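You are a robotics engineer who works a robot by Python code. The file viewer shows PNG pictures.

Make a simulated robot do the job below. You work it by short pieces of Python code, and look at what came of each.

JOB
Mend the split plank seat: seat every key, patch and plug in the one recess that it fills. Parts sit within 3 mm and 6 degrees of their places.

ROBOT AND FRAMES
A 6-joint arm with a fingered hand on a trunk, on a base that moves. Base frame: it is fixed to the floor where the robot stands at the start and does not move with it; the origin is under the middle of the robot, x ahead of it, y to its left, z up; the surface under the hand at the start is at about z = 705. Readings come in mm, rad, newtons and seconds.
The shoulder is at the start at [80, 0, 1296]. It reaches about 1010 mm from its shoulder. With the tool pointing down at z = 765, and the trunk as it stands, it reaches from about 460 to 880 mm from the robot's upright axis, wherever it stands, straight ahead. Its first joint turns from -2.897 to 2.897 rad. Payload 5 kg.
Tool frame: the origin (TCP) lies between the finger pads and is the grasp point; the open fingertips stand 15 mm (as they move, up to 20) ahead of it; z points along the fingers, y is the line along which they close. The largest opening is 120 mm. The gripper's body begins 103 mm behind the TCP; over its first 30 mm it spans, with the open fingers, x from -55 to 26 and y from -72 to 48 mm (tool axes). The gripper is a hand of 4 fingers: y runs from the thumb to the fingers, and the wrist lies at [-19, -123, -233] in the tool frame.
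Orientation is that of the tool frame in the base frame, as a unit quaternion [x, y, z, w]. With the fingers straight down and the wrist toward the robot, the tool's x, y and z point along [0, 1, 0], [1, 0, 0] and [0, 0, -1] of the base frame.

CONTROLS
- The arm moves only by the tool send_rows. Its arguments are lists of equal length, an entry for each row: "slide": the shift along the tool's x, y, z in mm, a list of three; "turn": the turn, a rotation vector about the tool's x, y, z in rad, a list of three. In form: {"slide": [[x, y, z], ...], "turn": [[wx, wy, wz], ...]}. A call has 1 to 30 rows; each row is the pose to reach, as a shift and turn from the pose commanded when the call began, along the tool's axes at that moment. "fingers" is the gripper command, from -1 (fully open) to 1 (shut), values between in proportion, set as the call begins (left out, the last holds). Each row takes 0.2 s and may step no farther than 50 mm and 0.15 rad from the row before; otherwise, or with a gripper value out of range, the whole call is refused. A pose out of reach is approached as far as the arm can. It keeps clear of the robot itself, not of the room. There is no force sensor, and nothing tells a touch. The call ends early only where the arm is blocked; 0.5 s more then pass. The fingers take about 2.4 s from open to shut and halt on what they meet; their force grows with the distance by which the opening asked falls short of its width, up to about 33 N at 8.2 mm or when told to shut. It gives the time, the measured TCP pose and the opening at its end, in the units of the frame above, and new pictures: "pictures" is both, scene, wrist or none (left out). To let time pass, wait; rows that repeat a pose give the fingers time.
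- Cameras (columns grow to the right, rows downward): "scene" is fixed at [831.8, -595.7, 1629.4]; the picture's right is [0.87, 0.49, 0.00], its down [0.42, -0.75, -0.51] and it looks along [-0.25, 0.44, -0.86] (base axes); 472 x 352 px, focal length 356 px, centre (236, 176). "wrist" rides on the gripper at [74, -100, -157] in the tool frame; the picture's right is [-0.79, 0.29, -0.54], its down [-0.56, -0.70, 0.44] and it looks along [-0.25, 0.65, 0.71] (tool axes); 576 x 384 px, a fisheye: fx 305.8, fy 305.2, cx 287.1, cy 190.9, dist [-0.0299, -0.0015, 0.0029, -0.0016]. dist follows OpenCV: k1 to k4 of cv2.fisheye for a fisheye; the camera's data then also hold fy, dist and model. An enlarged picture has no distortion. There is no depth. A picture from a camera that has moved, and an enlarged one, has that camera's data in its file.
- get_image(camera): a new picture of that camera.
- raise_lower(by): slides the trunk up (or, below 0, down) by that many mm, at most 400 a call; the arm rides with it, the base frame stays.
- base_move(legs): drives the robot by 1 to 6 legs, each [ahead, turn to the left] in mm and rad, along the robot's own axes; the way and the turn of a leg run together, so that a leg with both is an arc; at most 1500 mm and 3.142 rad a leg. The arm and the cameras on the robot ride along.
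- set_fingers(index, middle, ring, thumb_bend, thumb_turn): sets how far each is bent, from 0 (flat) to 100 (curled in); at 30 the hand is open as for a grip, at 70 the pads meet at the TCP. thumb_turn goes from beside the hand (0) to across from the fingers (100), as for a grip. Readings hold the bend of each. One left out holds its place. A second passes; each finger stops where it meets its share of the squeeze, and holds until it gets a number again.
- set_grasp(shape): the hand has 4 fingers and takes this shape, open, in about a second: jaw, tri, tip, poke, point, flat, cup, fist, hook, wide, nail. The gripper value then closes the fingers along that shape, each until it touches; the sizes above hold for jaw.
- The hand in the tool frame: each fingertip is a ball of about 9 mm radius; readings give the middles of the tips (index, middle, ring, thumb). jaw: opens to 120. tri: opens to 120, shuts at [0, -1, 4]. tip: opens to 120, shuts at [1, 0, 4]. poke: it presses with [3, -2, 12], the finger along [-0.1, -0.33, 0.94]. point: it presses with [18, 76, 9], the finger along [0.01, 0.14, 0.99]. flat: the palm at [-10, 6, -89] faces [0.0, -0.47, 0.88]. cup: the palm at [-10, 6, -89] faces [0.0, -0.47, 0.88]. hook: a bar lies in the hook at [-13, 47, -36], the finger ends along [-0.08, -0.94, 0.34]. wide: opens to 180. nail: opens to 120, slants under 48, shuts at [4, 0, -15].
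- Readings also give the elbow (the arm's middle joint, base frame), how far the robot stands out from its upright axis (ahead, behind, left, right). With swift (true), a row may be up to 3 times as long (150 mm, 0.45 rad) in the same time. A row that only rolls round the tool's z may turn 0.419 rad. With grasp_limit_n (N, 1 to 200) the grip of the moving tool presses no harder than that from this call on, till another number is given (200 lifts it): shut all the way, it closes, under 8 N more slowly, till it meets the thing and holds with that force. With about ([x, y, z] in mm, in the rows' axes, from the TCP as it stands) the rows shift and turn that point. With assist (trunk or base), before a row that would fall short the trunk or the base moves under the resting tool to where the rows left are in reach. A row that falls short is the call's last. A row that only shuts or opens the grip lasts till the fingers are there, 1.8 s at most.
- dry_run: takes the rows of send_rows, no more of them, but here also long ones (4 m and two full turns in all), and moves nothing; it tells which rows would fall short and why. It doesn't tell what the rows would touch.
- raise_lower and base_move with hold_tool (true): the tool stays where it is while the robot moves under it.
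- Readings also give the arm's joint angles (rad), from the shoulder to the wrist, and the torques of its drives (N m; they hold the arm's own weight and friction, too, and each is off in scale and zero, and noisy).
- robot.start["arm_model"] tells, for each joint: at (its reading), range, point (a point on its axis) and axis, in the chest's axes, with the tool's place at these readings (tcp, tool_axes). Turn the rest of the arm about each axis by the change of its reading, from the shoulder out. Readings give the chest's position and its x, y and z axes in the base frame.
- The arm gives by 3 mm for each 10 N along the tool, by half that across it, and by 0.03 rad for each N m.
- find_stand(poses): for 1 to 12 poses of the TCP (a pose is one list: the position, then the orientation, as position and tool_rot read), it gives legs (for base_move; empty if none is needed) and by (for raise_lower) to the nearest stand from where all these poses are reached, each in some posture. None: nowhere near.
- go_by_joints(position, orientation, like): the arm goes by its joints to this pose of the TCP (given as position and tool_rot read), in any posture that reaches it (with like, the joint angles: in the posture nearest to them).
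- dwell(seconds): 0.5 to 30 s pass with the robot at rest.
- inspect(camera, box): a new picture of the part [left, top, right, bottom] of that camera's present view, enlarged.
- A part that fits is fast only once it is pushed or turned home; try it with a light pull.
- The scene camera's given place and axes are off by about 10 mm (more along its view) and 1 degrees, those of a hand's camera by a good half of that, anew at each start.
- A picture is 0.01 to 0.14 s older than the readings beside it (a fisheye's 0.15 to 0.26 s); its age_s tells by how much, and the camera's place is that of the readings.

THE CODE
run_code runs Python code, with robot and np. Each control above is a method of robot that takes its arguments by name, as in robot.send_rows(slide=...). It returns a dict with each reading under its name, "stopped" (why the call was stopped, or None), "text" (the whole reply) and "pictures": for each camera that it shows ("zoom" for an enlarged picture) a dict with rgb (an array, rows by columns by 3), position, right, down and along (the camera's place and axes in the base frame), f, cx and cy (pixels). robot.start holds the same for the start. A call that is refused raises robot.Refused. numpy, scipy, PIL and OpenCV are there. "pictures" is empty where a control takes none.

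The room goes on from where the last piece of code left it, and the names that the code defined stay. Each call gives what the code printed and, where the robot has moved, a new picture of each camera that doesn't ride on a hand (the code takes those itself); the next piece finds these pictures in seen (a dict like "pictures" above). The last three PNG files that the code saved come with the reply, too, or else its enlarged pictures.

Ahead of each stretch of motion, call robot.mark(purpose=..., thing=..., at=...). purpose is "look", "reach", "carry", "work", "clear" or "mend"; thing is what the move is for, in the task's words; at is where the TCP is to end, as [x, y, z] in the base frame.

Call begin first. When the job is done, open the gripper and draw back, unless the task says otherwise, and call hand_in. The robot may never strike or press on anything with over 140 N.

Request:
begin()

```text
The code runs in /workdir/runs/start0.
clock: 0.0
position: [676.9, -229.7, 990.0]
tool_rot: [0.707, 0.707, 0.0, 0.0]
width: 119.5
shape: jaw
bend: [30.0, 30.0, 30.0, 30.0, 97.0]
fingertips: [[7.7, 68.3, 4.5], [-14.3, 69.5, 4.4], [-36.1, 68.5, 0.5], [-0.1, -68.8, 2.1]]
joint angles: [0.485, 0.656, 0.0, 1.752, 0.293, -1.81, -0.328]
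joint torques: [0.57, 26.35, 0.87, 6.11, 0.52, 1.42, -0.17]
elbow: [327.1, -128.3, 999.6]
trunk travel left (down, up): [-575.0, 265.0]
robot x, y, heading: [-1.0, 0.9, 0.002]
stands out: [768.0, 296.0, 338.0, 338.0]
chest position: [-1.3, -0.0, 1296.2]
chest axes: [[1.0, 0.0, -0.0001], [0.0, 1.0, 0.0001], [0.0001, -0.0001, 1.0]]
at 0 s; pictures: scene
```

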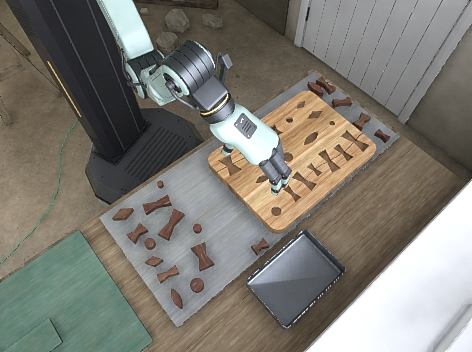

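```python
print(robot.start.keys())
print({k:v for k,v in robot.start.items() if k not in('pictures','text')})
from PIL import Image
def sv(p,name):
    Image.fromarray(np.asarray(p['rgb']).astype(np.uint8)).save(name)
a=robot.inspect(camera='scene',box=[90,170,240,330]); A0=a['pictures']['zoom']; sv(A0,'a.png'); print({k:v for k,v in A0.items() if k!='rgb'},A0['rgb'].shape)
a=robot.inspect(camera='scene',box=[195,65,405,245]); A1=a['pictures']['zoom']; sv(A1,'b.png')
a=robot.get_image(camera='wrist'); W0=a['pictures']['wrist']; sv(W0,'c.png'); print({k:v for k,v in W0.items() if k!='rgb'})
```

```text
dict_keys(['stopped', 'text', 'clock', 'position', 'tool_rot', 'width', 'shape', 'bend', 'fingertips', 'joint angles', 'joint torques', 'elbow', 'trunk travel left (down, up)', 'robot x, y, heading', 'stands out', 'chest position', 'chest axes', 'pictures', 'arm_model'])
{'stopped': None, 'clock': 0.0, 'position': [676.9, -229.7, 990.0], 'tool_rot': [0.707, 0.707, 0.0, 0.0], 'width': 119.5, 'shape': 'jaw', 'bend': [30.0, 30.0, 30.0, 30.0, 97.0], 'fingertips': [[7.7, 68.3, 4.5], [-14.3, 69.5, 4.4], [-36.1, 68.5, 0.5], [-0.1, -68.8, 2.1]], 'joint angles': [0.485, 0.656, 0.0, 1.752, 0.293, -1.81, -0.328], 'joint torques': [0.57, 26.35, 0.87, 6.11, 0.52, 1.42, -0.17], 'elbow': [327.1, -128.3, 999.6], 'trunk travel left (down, up)': [-575.0, 265.0], 'robot x, y, heading': [-1.0, 0.9, 0.002], 'stands out': [768.0, 296.0, 338.0, 338.0], 'chest position': [-1.3, -0.0, 1296.2], 'chest axes': [[1.0, 0.0, -0.0001], [0.0, 1.0, 0.0001], [0.0001, -0.0001, 1.0]], 'arm_model': {'at': [0.48573, 0.65607, 0.0, 1.75179, 0.29304, -1.80991, -0.3276], 'range': [[-2.86234, 2.86234], [-1.15192, 2.16421], [0.0, 0.0], [0.03491, 2.56563], [-2.86234, 2.86234], [-2.00713, 2.00713], [-3.00197, 3.00197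]], 'point': [[79.9, 0.1, 105.1], [79.9, 0.1, 0.1], [145.8, -34.7, -96.7], [326.7, -130.2, -298.9], [416.5, -177.6, -244.0], [553.3, -249.8, -72.3], [595.5, -249.8, -128.2]], 'axis': [[0.0001, -0.0001, -1.0], [-0.4668, -0.8844, 0.0], [0.0, 0.0, 0.0], [-0.4668, -0.8844, 0.0], [0.592, -0.3125, 0.7429], [-0.2571, -0.9468, -0.1934], [0.6019, -0.0003, -0.7986]], 'slides': [False, False, False, False, False, False, False], 'tcp': [676.3, -230.5, -305.3], 'tool_axes': [[0.0001, 1.0, -0.0003], [1.0, -0.0001, 0.0001], [0.0001, -0.0003, -1.0]]}}
{'position': array([ 831.8, -595.7, 1629.4]), 'right': array([0.8703, 0.4925, 0.    ]), 'down': array([ 0.4238, -0.7489, -0.5095]), 'along': array([-0.2509,  0.4434, -0.8605]), 'f': 782.8, 'cx': 392.2, 'cy': 13.2, 'age_s': 0.089} (352, 472, 3)
{'position': array([ 575.8, -156.6, 1146.8]), 'right': array([ 0.2881, -0.7893,  0.5423]), 'down': array([-0.7012, -0.5596, -0.4418]), 'along': array([ 0.652 , -0.253 , -0.7147]), 'f': 305.8, 'cx': 287.1, 'cy': 190.9, 'fy': 305.2, 'dist': array([-0.0299, -0.0015,  0.0029, -0.0016]), 'model': 'fisheye', 'age_s': 0.251}
at 0 s; pictures: a.png, b.png, c.png
```

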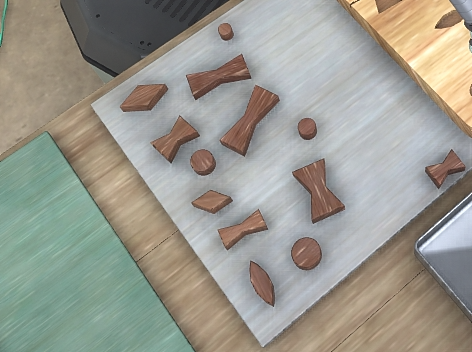

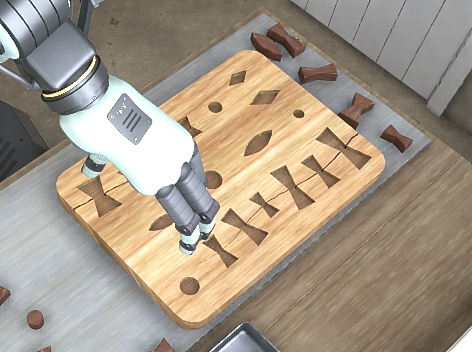

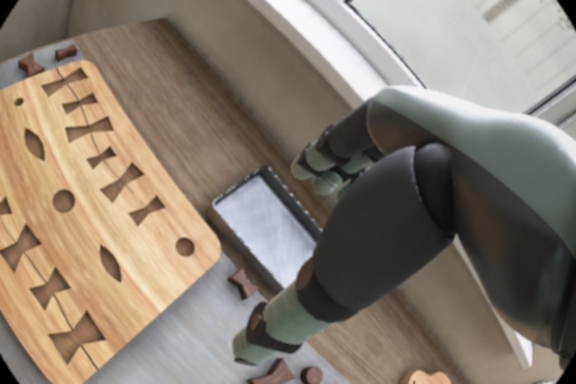

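```python
import cv2, pickle
def tile_mosaic(cam, x0,y0,x1,y1, w, h, ov=4):
    out=[]
    y=y0
    while True:
        x=x0
        while True:
            r=robot.inspect(camera=cam,box=[x,y,x+w,y+h]); out.append(r['pictures']['zoom'])
            if x+w>=x1: break
            x+=w-ov
        if y+h>=y1: break
        y+=h-ov
    return out
T0=tile_mosaic('scene',96,66,404,330,78,58)
print(len(T0), [ (t['f'],t['cx'],t['cy'],t['rgb'].shape) for t in T0[:3]])
def proj(p,P):
    d=np.asarray(P,float)-p['position']
    x=d@p['right']; y=d@p['down']; z=d@p['along']
    if p.get('model')=='fisheye':
        r=np.hypot(x,y); th=np.arctan2(r,z); k=p['dist']
        td=th*(1+k[0]*th**2+k[1]*th**4+k[2]*th**6+k[3]*th**8)
        s=td/np.maximum(r,1e-9)
        return np.stack([p['cx']+p['f']*x*s,p['cy']+p['fy']*y*s],-1)
    z=np.where(z>1,z,np.nan)
    return np.stack([p['cx']+p['f']*x/z,p['cy']+p.get('fy',p['f'])*y/z],-1)
def ray(p,uv):
    uv=np.asarray(uv,float)
    x=(uv[...,0]-p['cx'])/p['f']; y=(uv[...,1]-p['cy'])/p.get('fy',p['f'])
    if p.get('model')=='fisheye':
        td=np.hypot(x,y); th=td.copy(); k=p['dist']
        for i in range(10): th=td/(1+k[0]*th**2+k[1]*th**4+k[2]*th**6+k[3]*th**8)
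        s=np.sin(th)/np.maximum(td,1e-9); x=x*s;y=y*s;z=np.cos(th)
    else: z=np.ones_like(x)
    d=x[...,None]*p['right']+y[...,None]*p['down']+z[...,None]*p['along']
    return d/np.linalg.norm(d,axis=-1,keepdims=True)
def back(p,uv,z):
    d=ray(p,uv); t=(z-p['position'][2])/d[...,2]
    return p['position']+d*t[...,None]
# ortho: column = -y ... view with x up (robot at the bottom), y to the left
def ortho(ps,xr,yr,z,s=2.0):
    xs=xr[1]-(np.arange(int((xr[1]-xr[0])*s))+.5)/s; ys=yr[1]-(np.arange(int((yr[1]-yr[0])*s))+.5)/s
    Y,X=np.meshgrid(ys,xs); P=np.stack([X,Y,np.full_like(X,z)],-1)
    acc=np.zeros(X.shape+(3,));ws=np.zeros(X.shape)
    for p in ps:
        uv=np.nan_to_num(proj(p,P),nan=-100).astype(np.float32); H,W=p['rgb'].shape[:2]
        w=np.clip(np.minimum(np.minimum(uv[...,0],W-1-uv[...,0]),np.minimum(uv[...,1],H-1-uv[...,1])),0,15)
        if w.max()<=0: continue
        im=cv2.remap(np.asarray(p['rgb']).astype(np.float32),uv[...,0],uv[...,1],cv2.INTER_CUBIC,borderMode=cv2.BORDER_REPLICATE)
        acc+=im*w[...,None];ws+=w
    return np.clip(acc/np.maximum(ws,1e-6)[...,None],0,255).astype(np.uint8)
def grid(im,xr,yr,s,step=50):
    im=im.copy()
    for x in range(int(np.ceil(xr[0]/step))*step,int(xr[1])+1,step):
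        r=int((xr[1]-x)*s); cv2.line(im,(0,r),(12,r),(255,255,0),1); cv2.putText(im,str(x),(14,r+4),0,0.4,(255,255,0),1)
    for y in range(int(np.ceil(yr[0]/step))*step,int(yr[1])+1,step):
        c=int((yr[1]-y)*s); cv2.line(im,(c,0),(c,12),(255,255,0),1); cv2.putText(im,str(y),(c-14,24),0,0.4,(255,255,0),1)
    return im
xr=(330,900);yr=(-620,420)
im=ortho(T0,xr,yr,720,1.5); Image.fromarray(grid(im,xr,yr,1.5)).save('a.png')
```

```text
25 [(2153.2, 847.2, 666.2, (352, 472, 3)), (2153.2, 399.4, 666.2, (352, 472, 3)), (2153.2, -48.4, 666.2, (352, 472, 3))]
at 0 s; pictures: a.png
```

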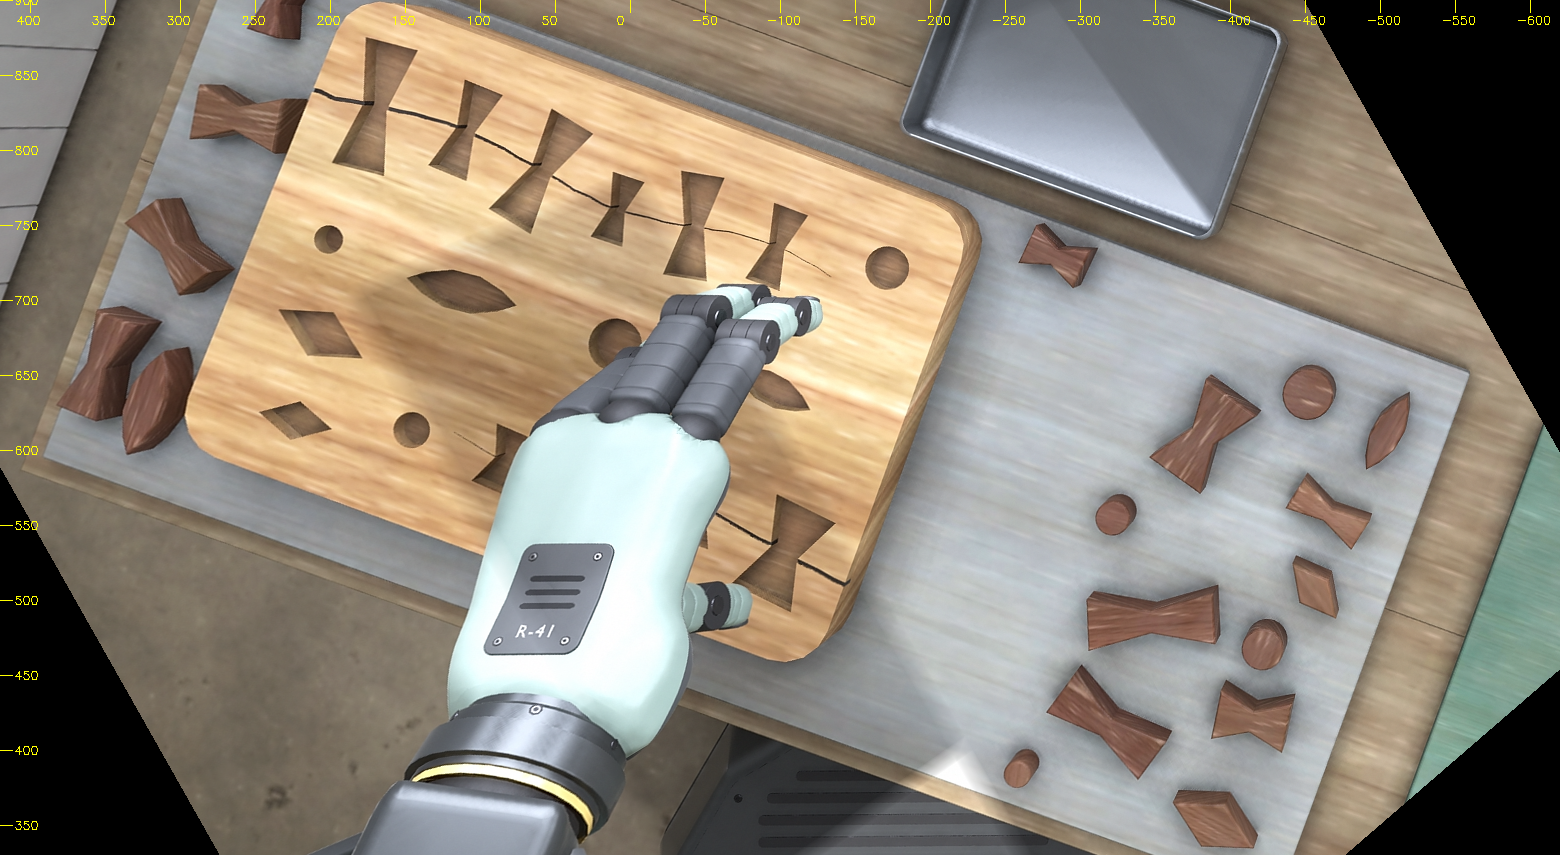

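```python
TW0=tile_mosaic('wrist',0,40,340,384,96,64,ov=8)
print(len(TW0), [(t['f'],t['cx'],t['cy'],t['rgb'].shape,t.get('model'),t['along']) for t in TW0[:3]])
xr=(300,980);yr=(-600,420)
im=ortho(T0,xr,yr,735,1.4); Image.fromarray(grid(im,xr,yr,1.4)).save('a.png')
im=ortho(TW0,xr,yr,735,1.4); Image.fromarray(grid(im,xr,yr,1.4)).save('b.png')
```

```text
24 [(585.8, 1022.0, 658.6, (576, 576, 3), None, array([ 0.652 , -0.253 , -0.7147])), (1115.3, 980.9, 831.4, (576, 576, 3), None, array([ 0.652 , -0.253 , -0.7147])), (1545.8, 654.5, 960.2, (576, 576, 3), None, array([ 0.652 , -0.253 , -0.7147]))]
at 0 s; pictures: a.png, b.png
```

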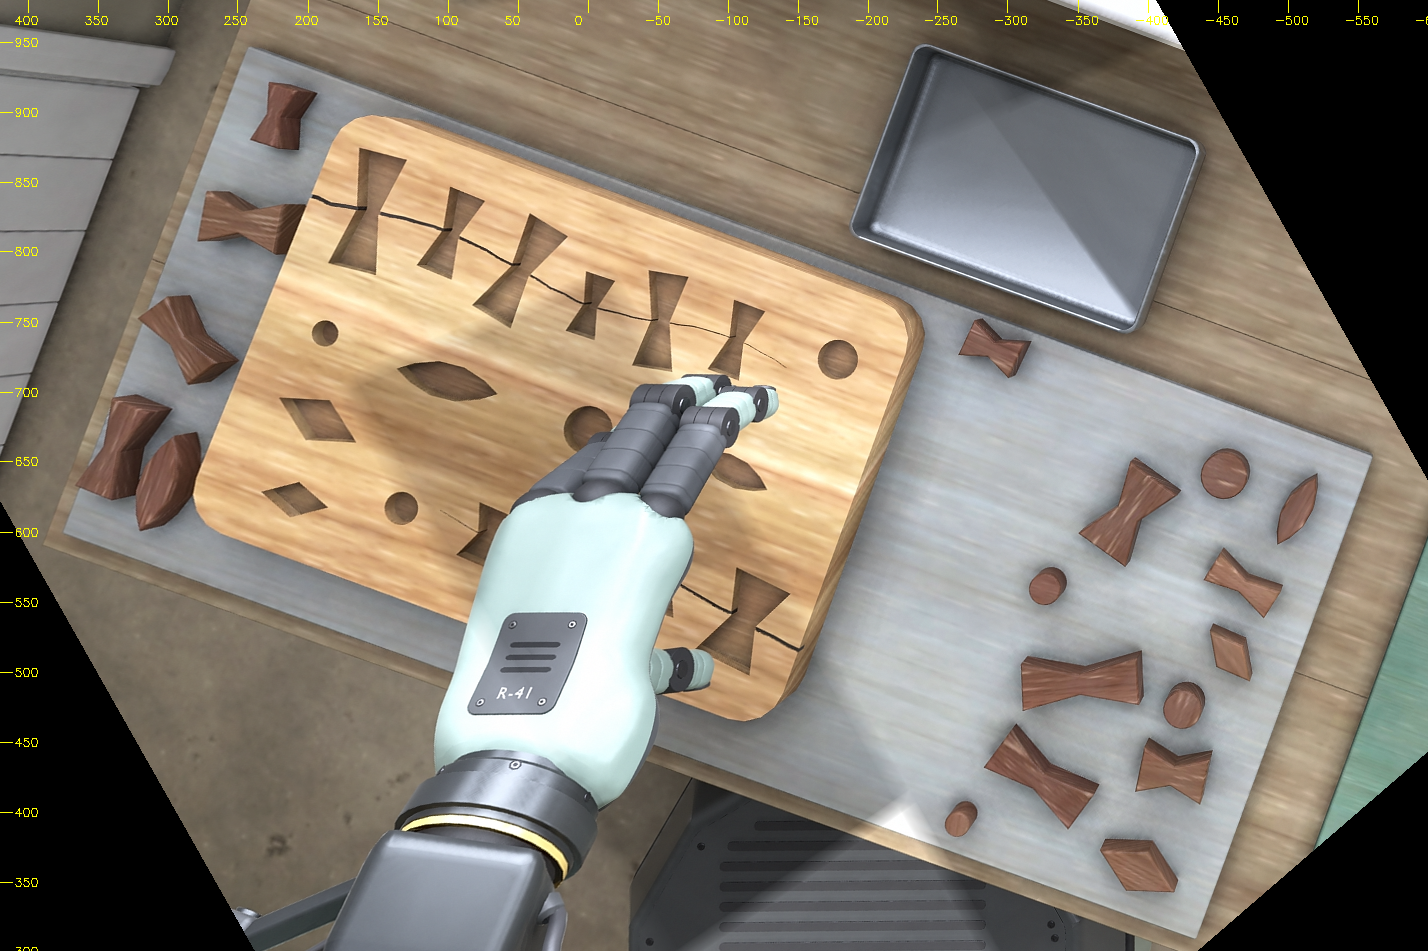

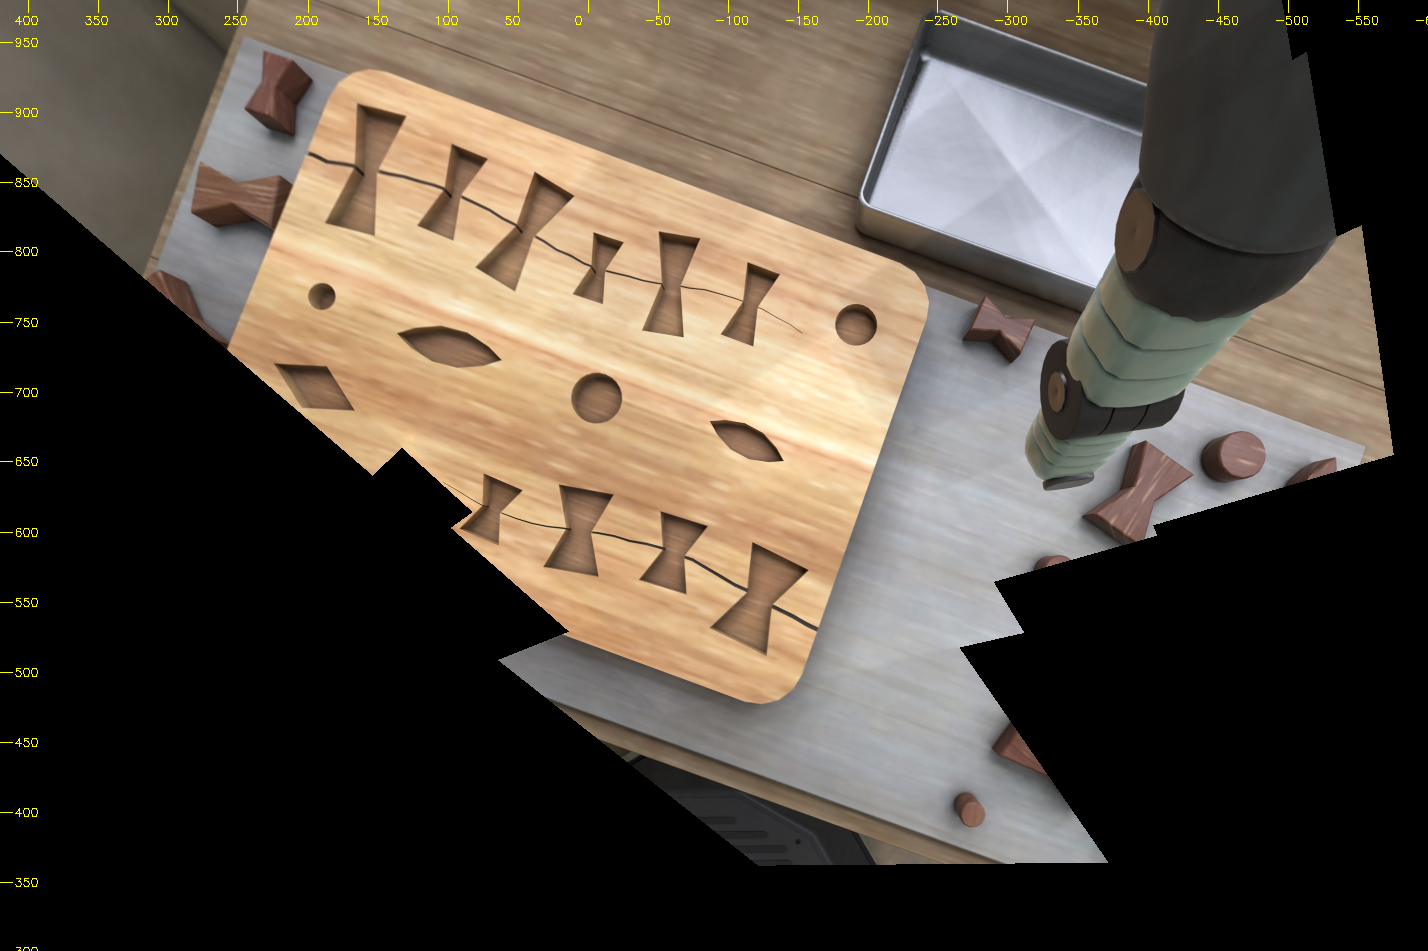

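```python
xr=(320,680);yr=(-540,-230)
im=ortho(T0,xr,yr,722,3.2); Image.fromarray(grid(im,xr,yr,3.2,25)).save('a.png')
xr=(570,950);yr=(150,400)
im=ortho(T0,xr,yr,722,3.2); Image.fromarray(grid(im,xr,yr,3.2,25)).save('b.png')
r=robot.inspect(camera='wrist',box=[170,230,300,330]); sv(r['pictures']['zoom'],'c.png')
```

```text
at 0 s; pictures: a.png, b.png, c.png
```

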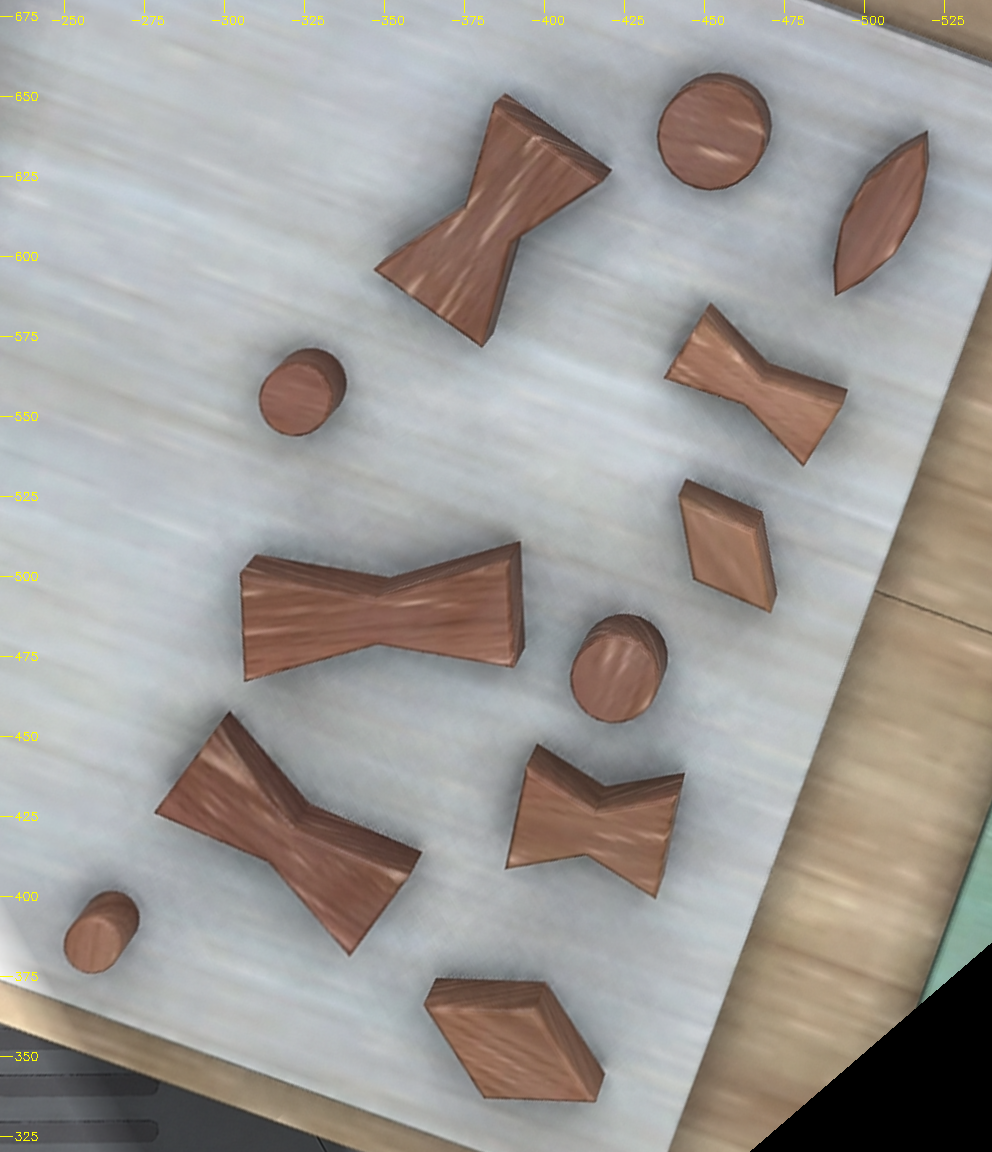

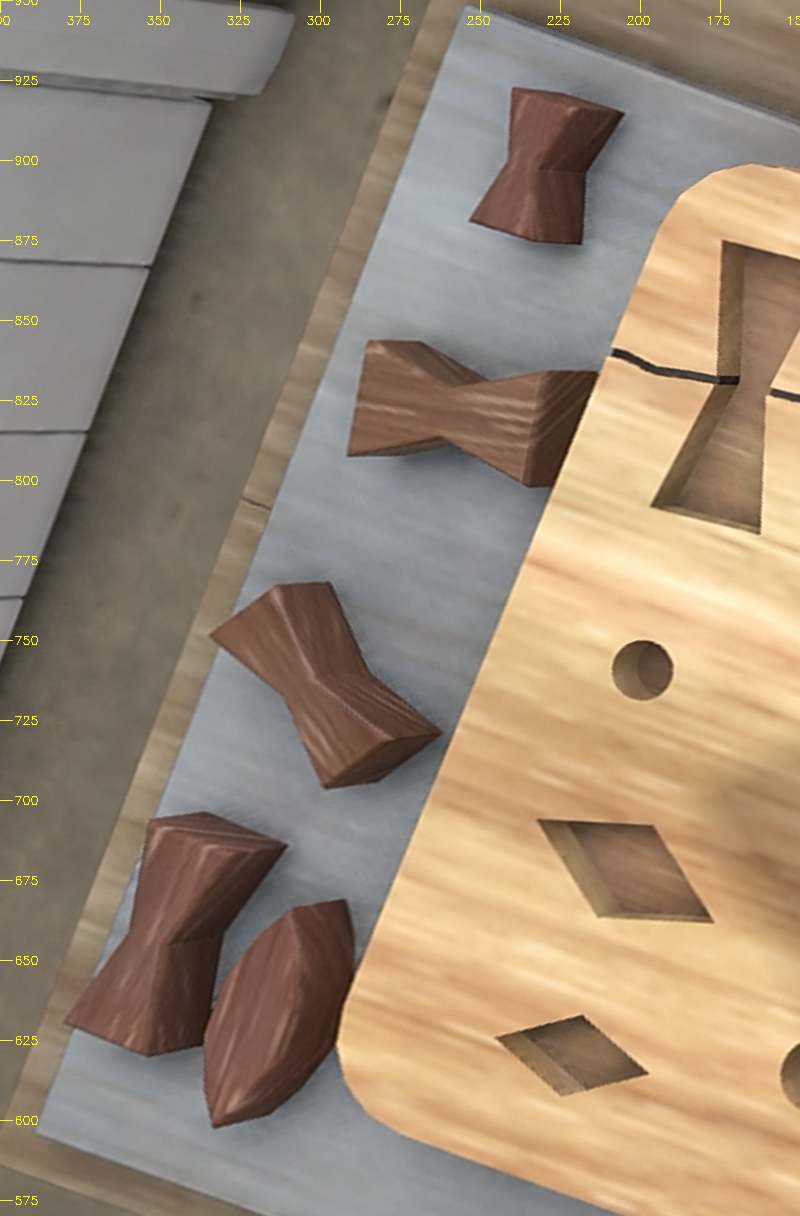

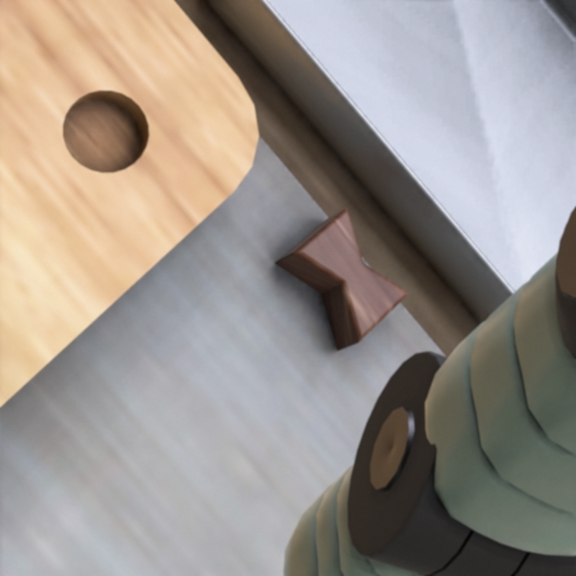

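```python
lib = r'''
import numpy as np, cv2
from PIL import Image
from scipy.spatial.transform import Rotation as Rot
from scipy.optimize import least_squares
from scipy.ndimage import gaussian_filter1d
def camR(p): 
    M=np.stack([p['right'],p['down'],p['along']],1); U,_,Vt=np.linalg.svd(M); return U@Vt
def corr_pose(pos,R,c):
    return pos+R@np.asarray(c[:3]), R@Rot.from_rotvec(np.asarray(c[3:6])/1000).as_matrix()
def with_pose(tiles,pos,R):
    out=[]
    for t in tiles:
        q=dict(t); q['position']=pos; q['right']=R[:,0];q['down']=R[:,1];q['along']=R[:,2]; out.append(q)
    return out
def sample(ps,P):
    sh=P.shape[:-1]; P=P.reshape(-1,3)
    acc=np.zeros((len(P),3));ws=np.zeros(len(P))
    from scipy.ndimage import map_coordinates
    for p in ps:
        uv=np.nan_to_num(proj(p,P),nan=-100); H,W=p['rgb'].shape[:2]
        w=np.clip(np.minimum(np.minimum(uv[:,0],W-1-uv[:,0]),np.minimum(uv[:,1],H-1-uv[:,1]))-1,0,15)
        m=w>0
        if not m.any(): continue
        for c in range(3):
            acc[m,c]+=w[m]*map_coordinates(np.asarray(p['rgb'])[...,c],[uv[m,1],uv[m,0]],order=1,output=float)
        ws+=w
    o=acc/np.maximum(ws,1e-6)[:,None]; o[ws==0]=np.nan
    return o.reshape(sh+(3,))
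NL=6
def poly(kind,d):
    # counter-clockwise outline, long axis = local x
    if kind=='key':
        L,W,w=d; return np.array([[L/2,-W/2],[L/2,W/2],[0,w/2],[-L/2,W/2],[-L/2,-W/2],[0,-w/2]])
    if kind=='dia':
        L,W=d; return np.array([[L/2,0],[0,W/2],[-L/2,0],[0,-W/2]])
    if kind=='plug':
        a=np.arange(48)*2*np.pi/48; return np.stack([np.cos(a),np.sin(a)],1)*d[0]/2
    if kind=='lens':
        L,W=d; R=(L*L/4+W*W/4)/W; h=np.arcsin(L/2/R); a=np.linspace(h,-h,NL+1)[:-1]
        u=np.stack([R*np.sin(a),R*np.cos(a)-(R-W/2)],1); return np.vstack([u,-u])
def R2(a): c,s=np.cos(a),np.sin(a); return np.array([[c,-s],[s,c]])
def wpoly(o): return poly(o['kind'],o['d'])@R2(o['a']).T+np.array([o['x'],o['y']])
def edge_samples(V,step=1.5,trim=2.0):
    P=[];N=[];I=[]
    for i in range(len(V)):
        a,b=V[i],V[(i+1)%len(V)]; l=np.linalg.norm(b-a); t=(b-a)/l; n=np.array([t[1],-t[0]])
        ss=[l/2] if l<2*trim+step else np.linspace(trim,l-trim,int((l-2*trim)/step)+1)
        for s in ss: P.append(a+t*s);N.append(n);I.append(i)
    return np.array(P),np.array(N),np.array(I)
def edge_dist(V,I,Q):
    a=V[I];b=V[(I+1)%len(V)];t=b-a;t/=np.linalg.norm(t,axis=1,keepdims=True)
    return (Q[:,0]-a[:,0])*t[:,1]-(Q[:,1]-a[:,1])*t[:,0]
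def find_edges(ps,P,N,z,rng=3.0,mode='recess',sig=0.35,thr=None):
    s=np.arange(-rng-1.5,rng+1.51,0.1); T=np.stack([-N[:,1],N[:,0]],1)
    Q=P[:,None,None,:]+N[:,None,None,:]*s[None,:,None,None]+T[:,None,None,:]*np.array([-.5,0,.5])[None,None,:,None]
    Q=np.concatenate([Q,np.full(Q.shape[:-1]+(1,),z)],-1)
    C=sample(ps,Q).mean(2)
    if mode=='recess': f=C[...,0]*.6+C[...,1]*.4
    else: f=C[...,1]*.3+C[...,2]*.7
    ok=~np.isnan(f).any(1); f=np.nan_to_num(f)
    g=gaussian_filter1d(f,sig/0.1,axis=1,order=1)*10
    g[:,:15]=0;g[:,-15:]=0
    off=np.zeros(len(P));st=np.zeros(len(P))
    for i in range(len(P)):
        gi=g[i]; m=gi.max()
        pk=[k for k in range(16,len(s)-16) if gi[k]>=gi[k-1] and gi[k]>gi[k+1] and gi[k]>0.55*m]
        if not pk or m<=0: ok[i]=False; continue
        k=pk[-1]; den=gi[k-1]-2*gi[k]+gi[k+1]
        off[i]=s[k]+(0.1*0.5*(gi[k-1]-gi[k+1])/den if den<0 else 0); st[i]=gi[k]
    ok&=st>(thr or 10)
    return P+N*off[:,None],ok,st
def fit_shape(o,Q,I,fixd=False):
    def un(v):
        q=dict(o); q['x'],q['y'],q['a']=v[:3]
        if not fixd: q['d']=list(v[3:])
        return q
    v0=np.array([o['x'],o['y'],o['a']]+([] if fixd else list(o['d'])))
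    def f(v): return np.r_[edge_dist(wpoly(un(v)),I,Q),(v-v0)*0.02,(v[2]-v0[2])*(100 if o['kind']=='plug' else 0.1)]
    r=least_squares(f,v0,loss='soft_l1',f_scale=0.15)
    r=least_squares(f,r.x,loss='cauchy',f_scale=0.15)
    return un(r.x),r.fun[:len(I)]
def fit_recess(ps,o,z,rngs=(4,2,1),fixd=False):
    for rng in rngs:
        P,N,I=edge_samples(wpoly(o)); Q,ok,st=find_edges(ps,P,N,z,rng)
        if ok.sum()<8: return None
        o,res=fit_shape(o,Q[ok],I[ok],fixd)
    return o,Q[ok],I[ok],res,ok.mean()
def draw(im,V,xr,yr,s,col=(0,255,0)):
    pts=np.stack([(yr[1]-V[:,1])*s-.5,(xr[1]-V[:,0])*s-.5],1)
    cv2.polylines(im,[np.round(pts*16).astype(np.int32)],True,col,1,cv2.LINE_AA,4)
'''
exec(lib); open('lib1.py','w').write(lib)
def px2(c,r,xr=(300,980),yr=(-600,420),s=1.4): return np.array([xr[1]-r/s,yr[1]-c/s])
def mk(kind,pts):
    P=np.array([px2(*p) for p in pts]); c=P.mean(0)
    if kind=='key': # far-left, far-right, near-right, near-left
        ax=(P[0]+P[1]-P[2]-P[3])/2; W=(np.linalg.norm(P[0]-P[1])+np.linalg.norm(P[2]-P[3]))/2
        d=[np.linalg.norm(ax),W,W*0.42]
    elif kind=='dia':
        ax=P[0]-P[2]; d=[np.linalg.norm(ax),np.linalg.norm(P[1]-P[3])]
    elif kind=='lens':
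        ax=P[0]-P[1]; d=[np.linalg.norm(ax),np.linalg.norm(ax)*.36]
    else:
        ax=np.array([1,0]); d=[np.linalg.norm(P[0]-P[1])]
    return dict(kind=kind,x=c[0],y=c[1],a=np.arctan2(ax[1],ax[0]),d=d)
RS={'F1':mk('key',[(360,148),(406,160),(376,274),(329,262)]),'F2':mk('key',[(451,187),(485,198),(451,279),(417,266)]),
'F3':mk('key',[(530,213),(567,236),(510,327),(472,304)]),'F4':mk('key',[(587,272),(614,281),(594,339),(566,330)]),
'F5':mk('key',[(649,271),(688,276),(671,371),(632,366)]),'F6':mk('key',[(735,300),(765,311),(739,380),(708,369)]),
'N4':mk('key',[(737,568),(789,593),(750,674),(698,648)]),
'P1':mk('plug',[(312,333),(338,333)]),'P2':mk('plug',[(385,508),(418,508)]),'P4':mk('plug',[(818,359),(858,359)]),
'L1':mk('lens',[(398,369),(497,394)]),'D1':mk('dia',[(279,398),(331,400),(356,442),(304,440)]),'D2':mk('dia',[(261,492),(299,482),(327,507),(291,517)])}
RW={'F1':mk('key',[(357,103),(406,116),(375,235),(326,222)]),'F2':mk('key',[(452,144),(487,158),(453,240),(418,226)]),
'F3':mk('key',[(535,172),(574,196),(515,291),(476,267)]),'F4':mk('key',[(594,232),(623,242),(603,303),(573,294)]),
'F5':mk('key',[(659,232),(700,238),(683,337),(642,331)]),'F6':mk('key',[(748,262),(780,274),(753,346),(721,334)]),
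'N1':mk('key',[(484,474),(522,490),(499,545),(460,528)]),'N2':mk('key',[(559,485),(613,494),(598,576),(544,567)]),
'N3':mk('key',[(661,512),(707,526),(686,594),(639,579)]),'N4':mk('key',[(753,542),(808,570),(766,655),(710,627)]),
'P1':mk('plug',[(308,296),(336,296)]),'P3':mk('plug',[(571,398),(622,398)]),'P4':mk('plug',[(835,325),(877,325)]),
'L1':mk('lens',[(398,334),(501,359)]),'L2':mk('lens',[(710,421),(783,461)]),'D1':mk('dia',[(274,364),(328,366),(354,410),(300,408)])}
xr=(440,940);yr=(-260,300);s=2.4
FS={};FW={}
for nm,ps,RR,FF in(('a',T0,RS,FS),('b',TW0,RW,FW)):
    im=ortho(ps,xr,yr,735,s)
    for k,o in RR.items():
        r=fit_recess(ps,o,735,(3,1.5,1)); FF[k]=r; o=r[0]
        print(nm,k,np.round([o['x'],o['y'],np.degrees(o['a'])],1),np.round(o['d'],1),'mad %.2f ok %.2f'%(np.median(abs(r[3])),r[4]))
        draw(im,wpoly(o),xr,yr,s)
    Image.fromarray(im).save(nm+'.png')
```

```text
a F1 [829.  157.4 -15. ] [85.4 35.2 15.8] mad 0.04 ok 0.99
a F2 [813.5  98.  -22.9] [61.2 27.  12.1] mad 0.04 ok 1.00
a F3 [786.6  48.5 -32. ] [77.5 32.  14.3] mad 0.03 ok 1.00
a F4 [761.6  -1.7 -18.8] [44.9 21.9  9.9] mad 0.03 ok 1.00
a F5 [750.6 -51.7  -9.8] [68.9 29.  13. ] mad 0.03 ok 1.00
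a F6 [ 737.  -106.   -20.8] [52.9 23.8 10.7] mad 0.02 ok 0.97
a N4 [ 536.1 -110.7  -26.6] [65.4 43.1 19.2] mad 0.03 ok 0.96
a P1 [741.8 187.8   0. ] [18.7] mad 0.05 ok 1.00
a P2 [616.9 133.3   0. ] [23.8] mad 0.06 ok 1.00
a P4 [ 723.1 -178.5   -0. ] [28.6] mad 0.05 ok 1.00
a L1 [707.6 100.6  75.9] [74.  25.6] mad 0.09 ok 1.00
a D1 [679.9 193.1  59.9] [64.2 33.1] mad 0.06 ok 1.00
a D2 [623.1 209.6  77. ] [49.1 26. ] mad 0.06 ok 1.00
b F1 [858.9 158.6 -14.9] [88.5 36.4 16.3] mad 0.03 ok 0.99
b F2 [842.7  96.7 -22.8] [63.3 28.  12.4] mad 0.03 ok 1.00
b F3 [814.5  45.1 -31.8] [80.4 33.2 14.9] mad 0.04 ok 1.00
b F4 [788.4  -7.3 -18.6] [46.6 22.7 10.3] mad 0.02 ok 1.00
b F5 [776.9 -59.4  -9.6] [71.7 30.1 13.5] mad 0.02 ok 1.00
b F6 [ 762.6 -116.   -20.4] [54.9 24.7 11.2] mad 0.02 ok 1.00
b N1 [616.1  69.2 -23.5] [43.  30.3 13.6] mad 0.02 ok 0.94
b N2 [601.    6.6 -10.4] [59.7 39.8 17.8] mad 0.02 ok 1.00
b N3 [585.  -61.1 -17.4] [51.2 35.5 15.8] mad 0.02 ok 1.00
b N4 [ 552.2 -122.4  -26.3] [68.4 45.  20. ] mad 0.01 ok 0.99
b P1 [768.2 190.1  -0. ] [19.3] mad 0.06 ok 1.00
b P3 [695.6  -6.2   0. ] [36.2] mad 0.04 ok 1.00
b P4 [ 748.  -191.5   -0. ] [29.8] mad 0.03 ok 1.00
b L1 [732.3  99.1  75.8] [76.9 26.6] mad 0.09 ok 1.00
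b L2 [ 664.9 -113.4   61.7] [59.5 21.7] mad 0.08 ok 1.00
b D1 [703.5 195.5  59.9] [66.7 34.6] mad 0.07 ok 1.00
at 0 s; pictures: a.png, b.png
```

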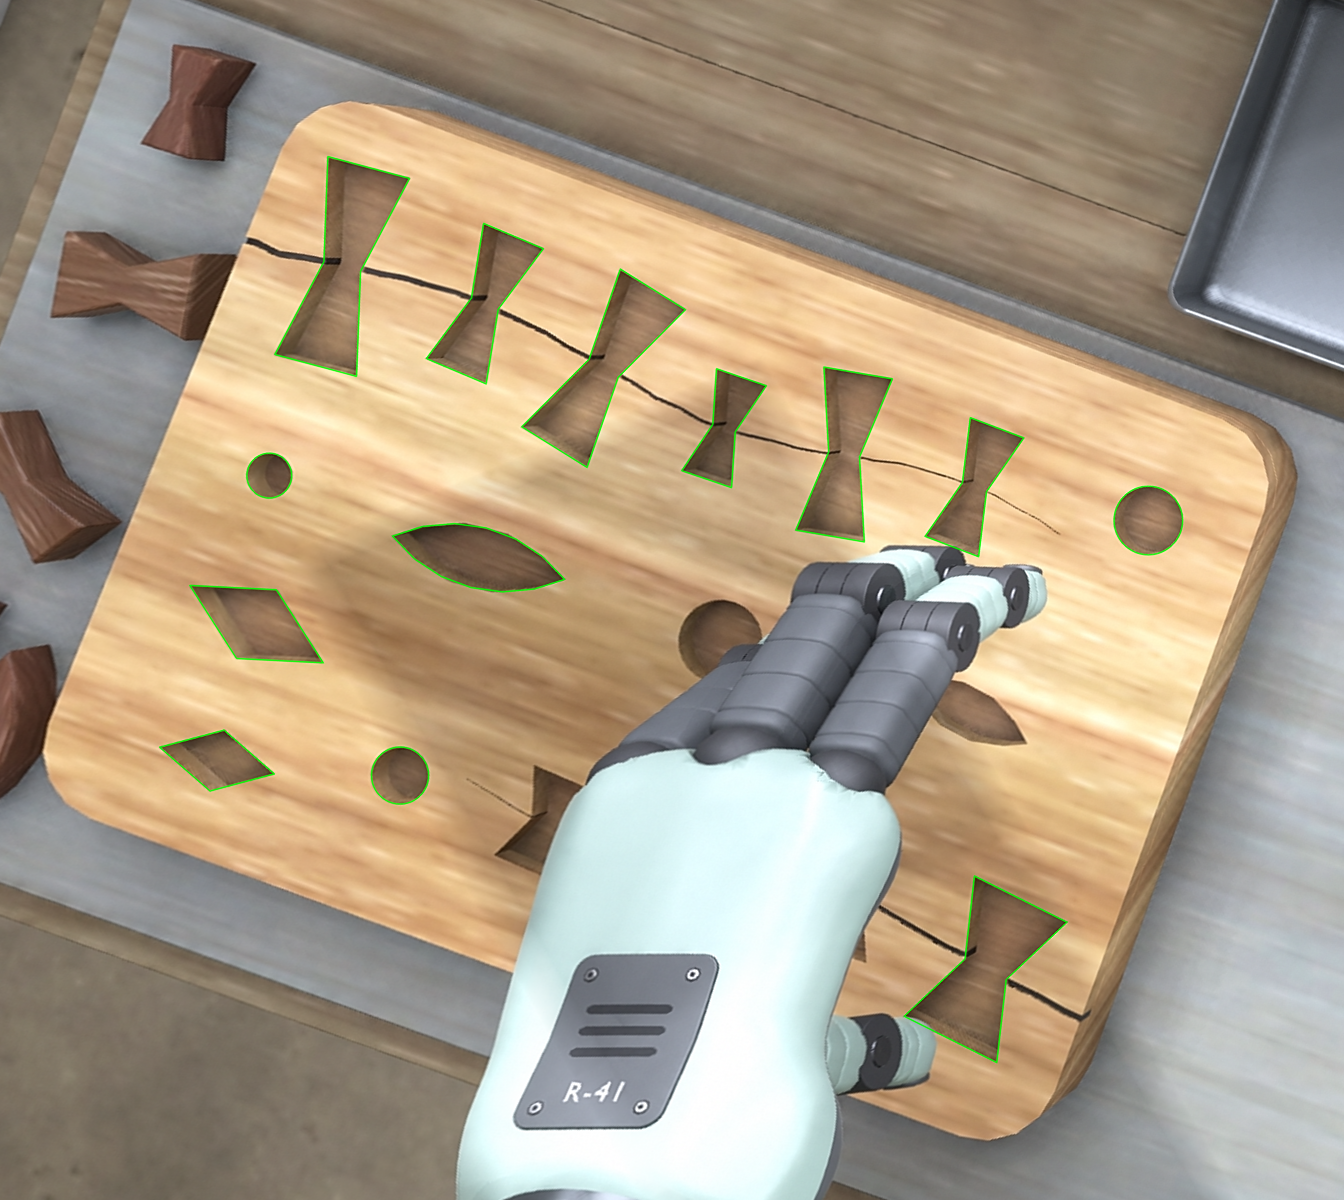

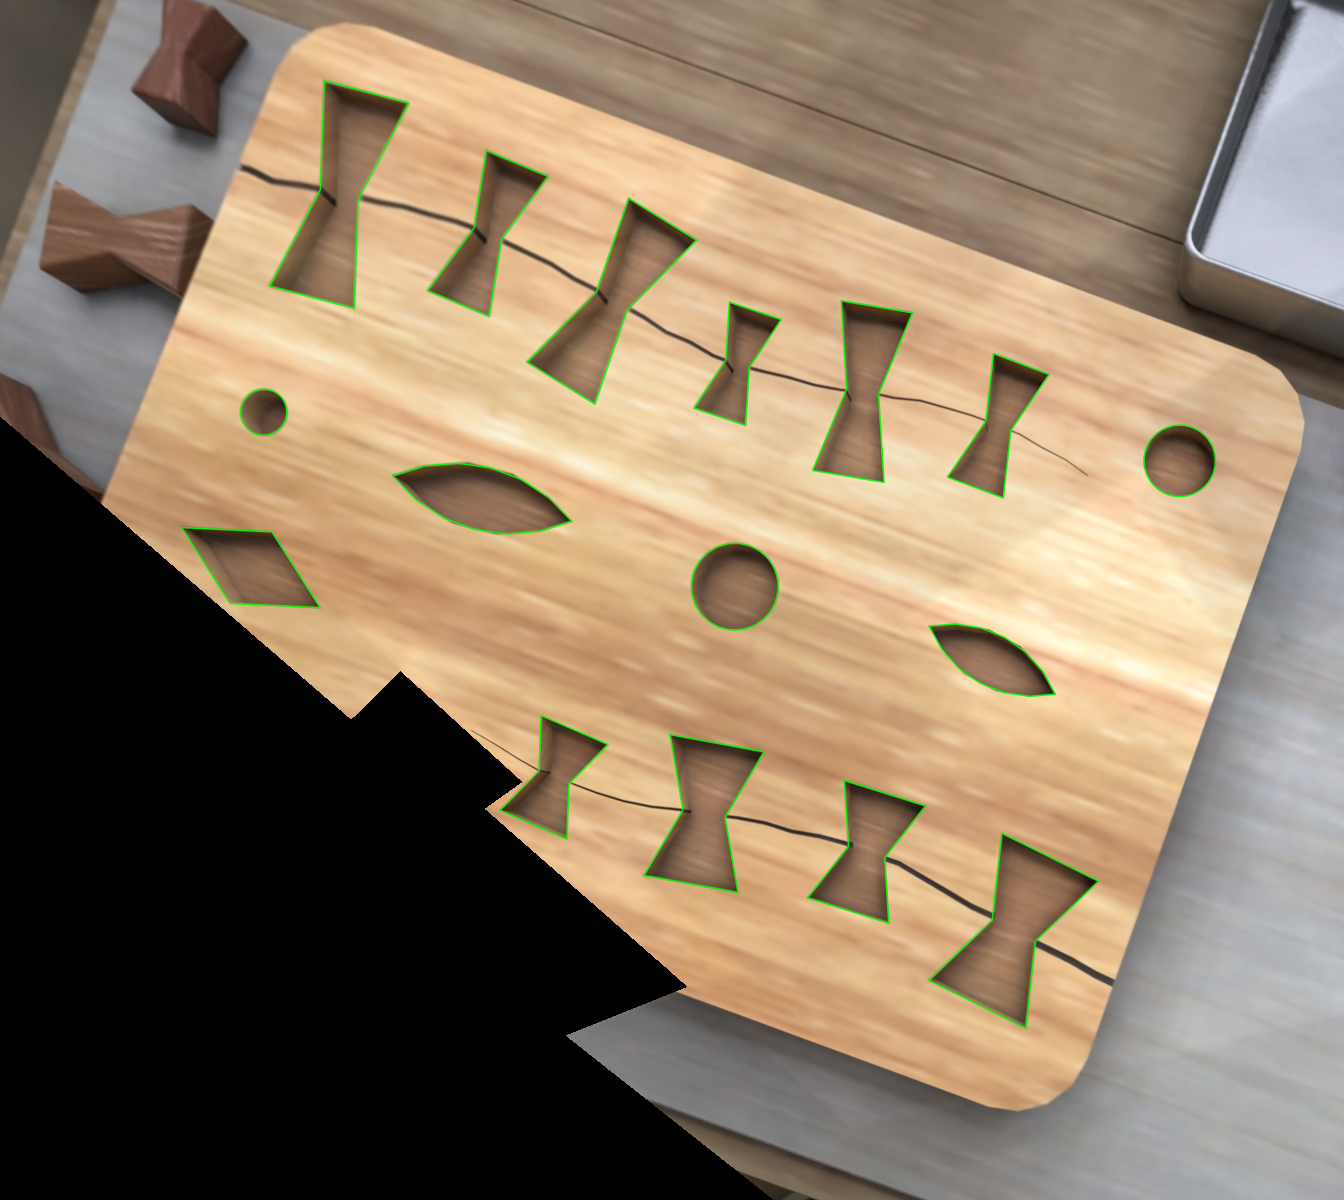

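```python
lib2=r'''
AM=robot.start['arm_model']
JI=[0,1,3,4,5,6]
AX=np.array(AM['axis']);PT=np.array(AM['point']);Q0=np.array(AM['at']);RG=np.array(AM['range'])
TA0=np.array(AM['tool_axes']).T; TP0=np.array(AM['tcp'])
def fk(q,chest,full=False):
    R=np.eye(3);t=np.zeros(3);pts=[];axs=[]
    for j in JI:
        a=AX[j]/np.linalg.norm(AX[j]); pts.append(R@PT[j]+t+chest); axs.append(R@a)
        Rj=Rot.from_rotvec(a*(q[j]-Q0[j])).as_matrix(); tj=PT[j]-Rj@PT[j]
        t=R@tj+t; R=R@Rj
    p=R@TP0+t+chest; Rt=R@TA0
    return (p,Rt,np.array(pts),np.array(axs)) if full else (p,Rt)
def ik(p,Rt,q0,chest,n=60):
    q=np.array(q0,float)
    for it in range(n):
        pp,RR,pts,axs=fk(q,chest,True)
        e=np.r_[p-pp,Rot.from_matrix(Rt@RR.T).as_rotvec()*300]
        if np.linalg.norm(e)<0.05: break
        J=np.vstack([np.cross(axs,pp-pts).T,axs.T*300])
        dq=np.linalg.solve(J.T@J+np.eye(6)*25,J.T@e); m=np.abs(dq).max()
        if m>0.3: dq*=0.3/m
        q[JI]+=dq; q=np.clip(q,RG[:,0],RG[:,1])
    return q,np.linalg.norm(e)
def Rdown(yaw):
    # yaw (rad): direction of the tool's y in the base frame
    c,s=np.cos(yaw),np.sin(yaw); return np.array([[-s,c,0],[c,s,0],[0,0,-1.]])
def margin(q): 
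    return np.min(np.minimum(q-RG[:,0],RG[:,1]-q)[JI])
'''
exec(lib2); open('lib2.py','w').write(lib2)
print(Rdown(0))
for cz in (1296,1200,1400):
  print('chest',cz)
  for nm,p in dict(F1=(829,140,760),F6=(737,-115,760),N4=(536,-120,760),N1=(600,55,760),D2=(623,195,760),K=(900,215,722),K2=(655,335,722),R1=(350,-390,722),R2=(385,-260,722),R3=(615,-505,722),R4=(730,-290,722)).items():
    ch=np.array([0,0,cz]); out={}
    q00,e=ik(np.array(p,float),Rdown(np.arctan2(p[1],p[0])),Q0,ch,200)
    a0=int(round(np.degrees(np.arctan2(p[1],p[0]))/10)*10)
    okk=[];el=[]
    for sg in (1,-1):
        q=q00.copy()
        for a in range(a0,a0+sg*190,sg*10):
            q,e=ik(np.array(p,float),Rdown(np.radians(a)),q,ch)
            if e>0.5: break
            okk.append(a); el.append(fk(q,ch,True)[2][2][2])
    print('  ',nm,(min(okk),max(okk),int(min(el))) if okk else None, np.round(q00,2))
```

```text
[[-0.  1.  0.]
 [ 1.  0.  0.]
 [ 0.  0. -1.]]
chest 1296
   F1 (-40, 50, 1014) [-0.16  0.72  0.    0.9   0.01 -0.97 -0.01]
   F6 (-110, 70, 941) [ 0.21  0.43  0.    1.4   0.04 -1.19 -0.06]
   N4 (-100, 80, 887) [ 0.33 -0.03  0.    2.03  0.06 -1.35 -0.1 ]
   N1 (-90, 110, 893) [-0.06  0.08  0.    1.89  0.02 -1.33 -0.03]
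   D2 (-90, 160, 905) [-0.31  0.21  0.    1.73 -0.01 -1.3   0.01]
   K None [-0.23  1.04  0.    0.2  -0.   -0.57  0.  ]
   K2 (-60, 100, 938) [-0.5   0.42  0.    1.31 -0.02 -1.08  0.04]
   R1 (-150, 50, 887) [ 1.06 -0.04  0.    1.92  0.14 -1.25 -0.22]
   R2 (-130, 50, 887) [ 0.82 -0.23  0.    2.1   0.14 -1.24 -0.23]
   R3 (-100, 0, 989) [ 0.8   0.64  0.    0.93  0.09 -0.93 -0.14]
   R4 (-90, 30, 969) [ 0.46  0.56  0.    1.08  0.06 -0.99 -0.1 ]
chest 1200
   F1 (-60, 60, 924) [-0.16  0.74  0.    1.14  0.01 -1.24 -0.01]
   F6 (-130, 90, 860) [ 0.21  0.5   0.    1.58  0.04 -1.43 -0.05]
   N4 (-80, 50, 796) [ 0.33  0.08  0.    2.22  0.06 -1.65 -0.08]
   N1 (-60, 80, 806) [-0.06  0.19  0.    2.07  0.02 -1.61 -0.02]
   D2 (-60, 110, 822) [-0.31  0.3   0.    1.91 -0.01 -1.56  0.01]
   K None [-0.23  1.09  0.    0.33  0.   -0.78 -0.  ]
   K2 (-80, 120, 852) [-0.5   0.46  0.    1.53 -0.02 -1.34  0.03]
   R1 (-130, 20, 793) [ 1.06  0.04  0.    2.13  0.13 -1.54 -0.18]
   R2 (-100, 30, 791) [ 0.82 -0.14  0.    2.32  0.14 -1.55 -0.19]
   R3 (-120, 20, 896) [ 0.8   0.65  0.    1.2   0.07 -1.2  -0.12]
   R4 (-110, 50, 879) [ 0.46  0.58  0.    1.32  0.05 -1.26 -0.08]
chest 1400
   F1 None [-0.16  0.86  0.    0.31  0.01 -0.53 -0.02]
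   F6 (-80, 40, 1046) [ 0.21  0.44  0.    1.09  0.05 -0.88 -0.08]
   N4 (-140, 140, 991) [ 0.33 -0.07  0.    1.76  0.07 -1.05 -0.12]
   N1 (-150, 140, 995) [-0.06  0.05  0.    1.63  0.02 -1.03 -0.04]
   D2 (-100, 120, 1006) [-0.31  0.18  0.    1.46 -0.01 -1.    0.01]
   K None [-0.23  0.93  0.    0.18 -0.   -0.45  0.  ]
   K2 (-30, 70, 1050) [-0.5   0.45  0.    0.94 -0.03 -0.75  0.05]
   R1 (-220, 110, 991) [ 1.06 -0.05  0.    1.63  0.16 -0.95 -0.28]
   R2 (-160, 100, 991) [ 0.82 -0.23  0.    1.8   0.17 -0.94 -0.28]
   R3 None [ 0.8   0.79  0.    0.33  0.13 -0.49 -0.2 ]
   R4 (-60, -10, 1099) [ 0.46  0.67  0.    0.56  0.09 -0.59 -0.14]
at 0 s; pictures: none, as the robot has not moved
```

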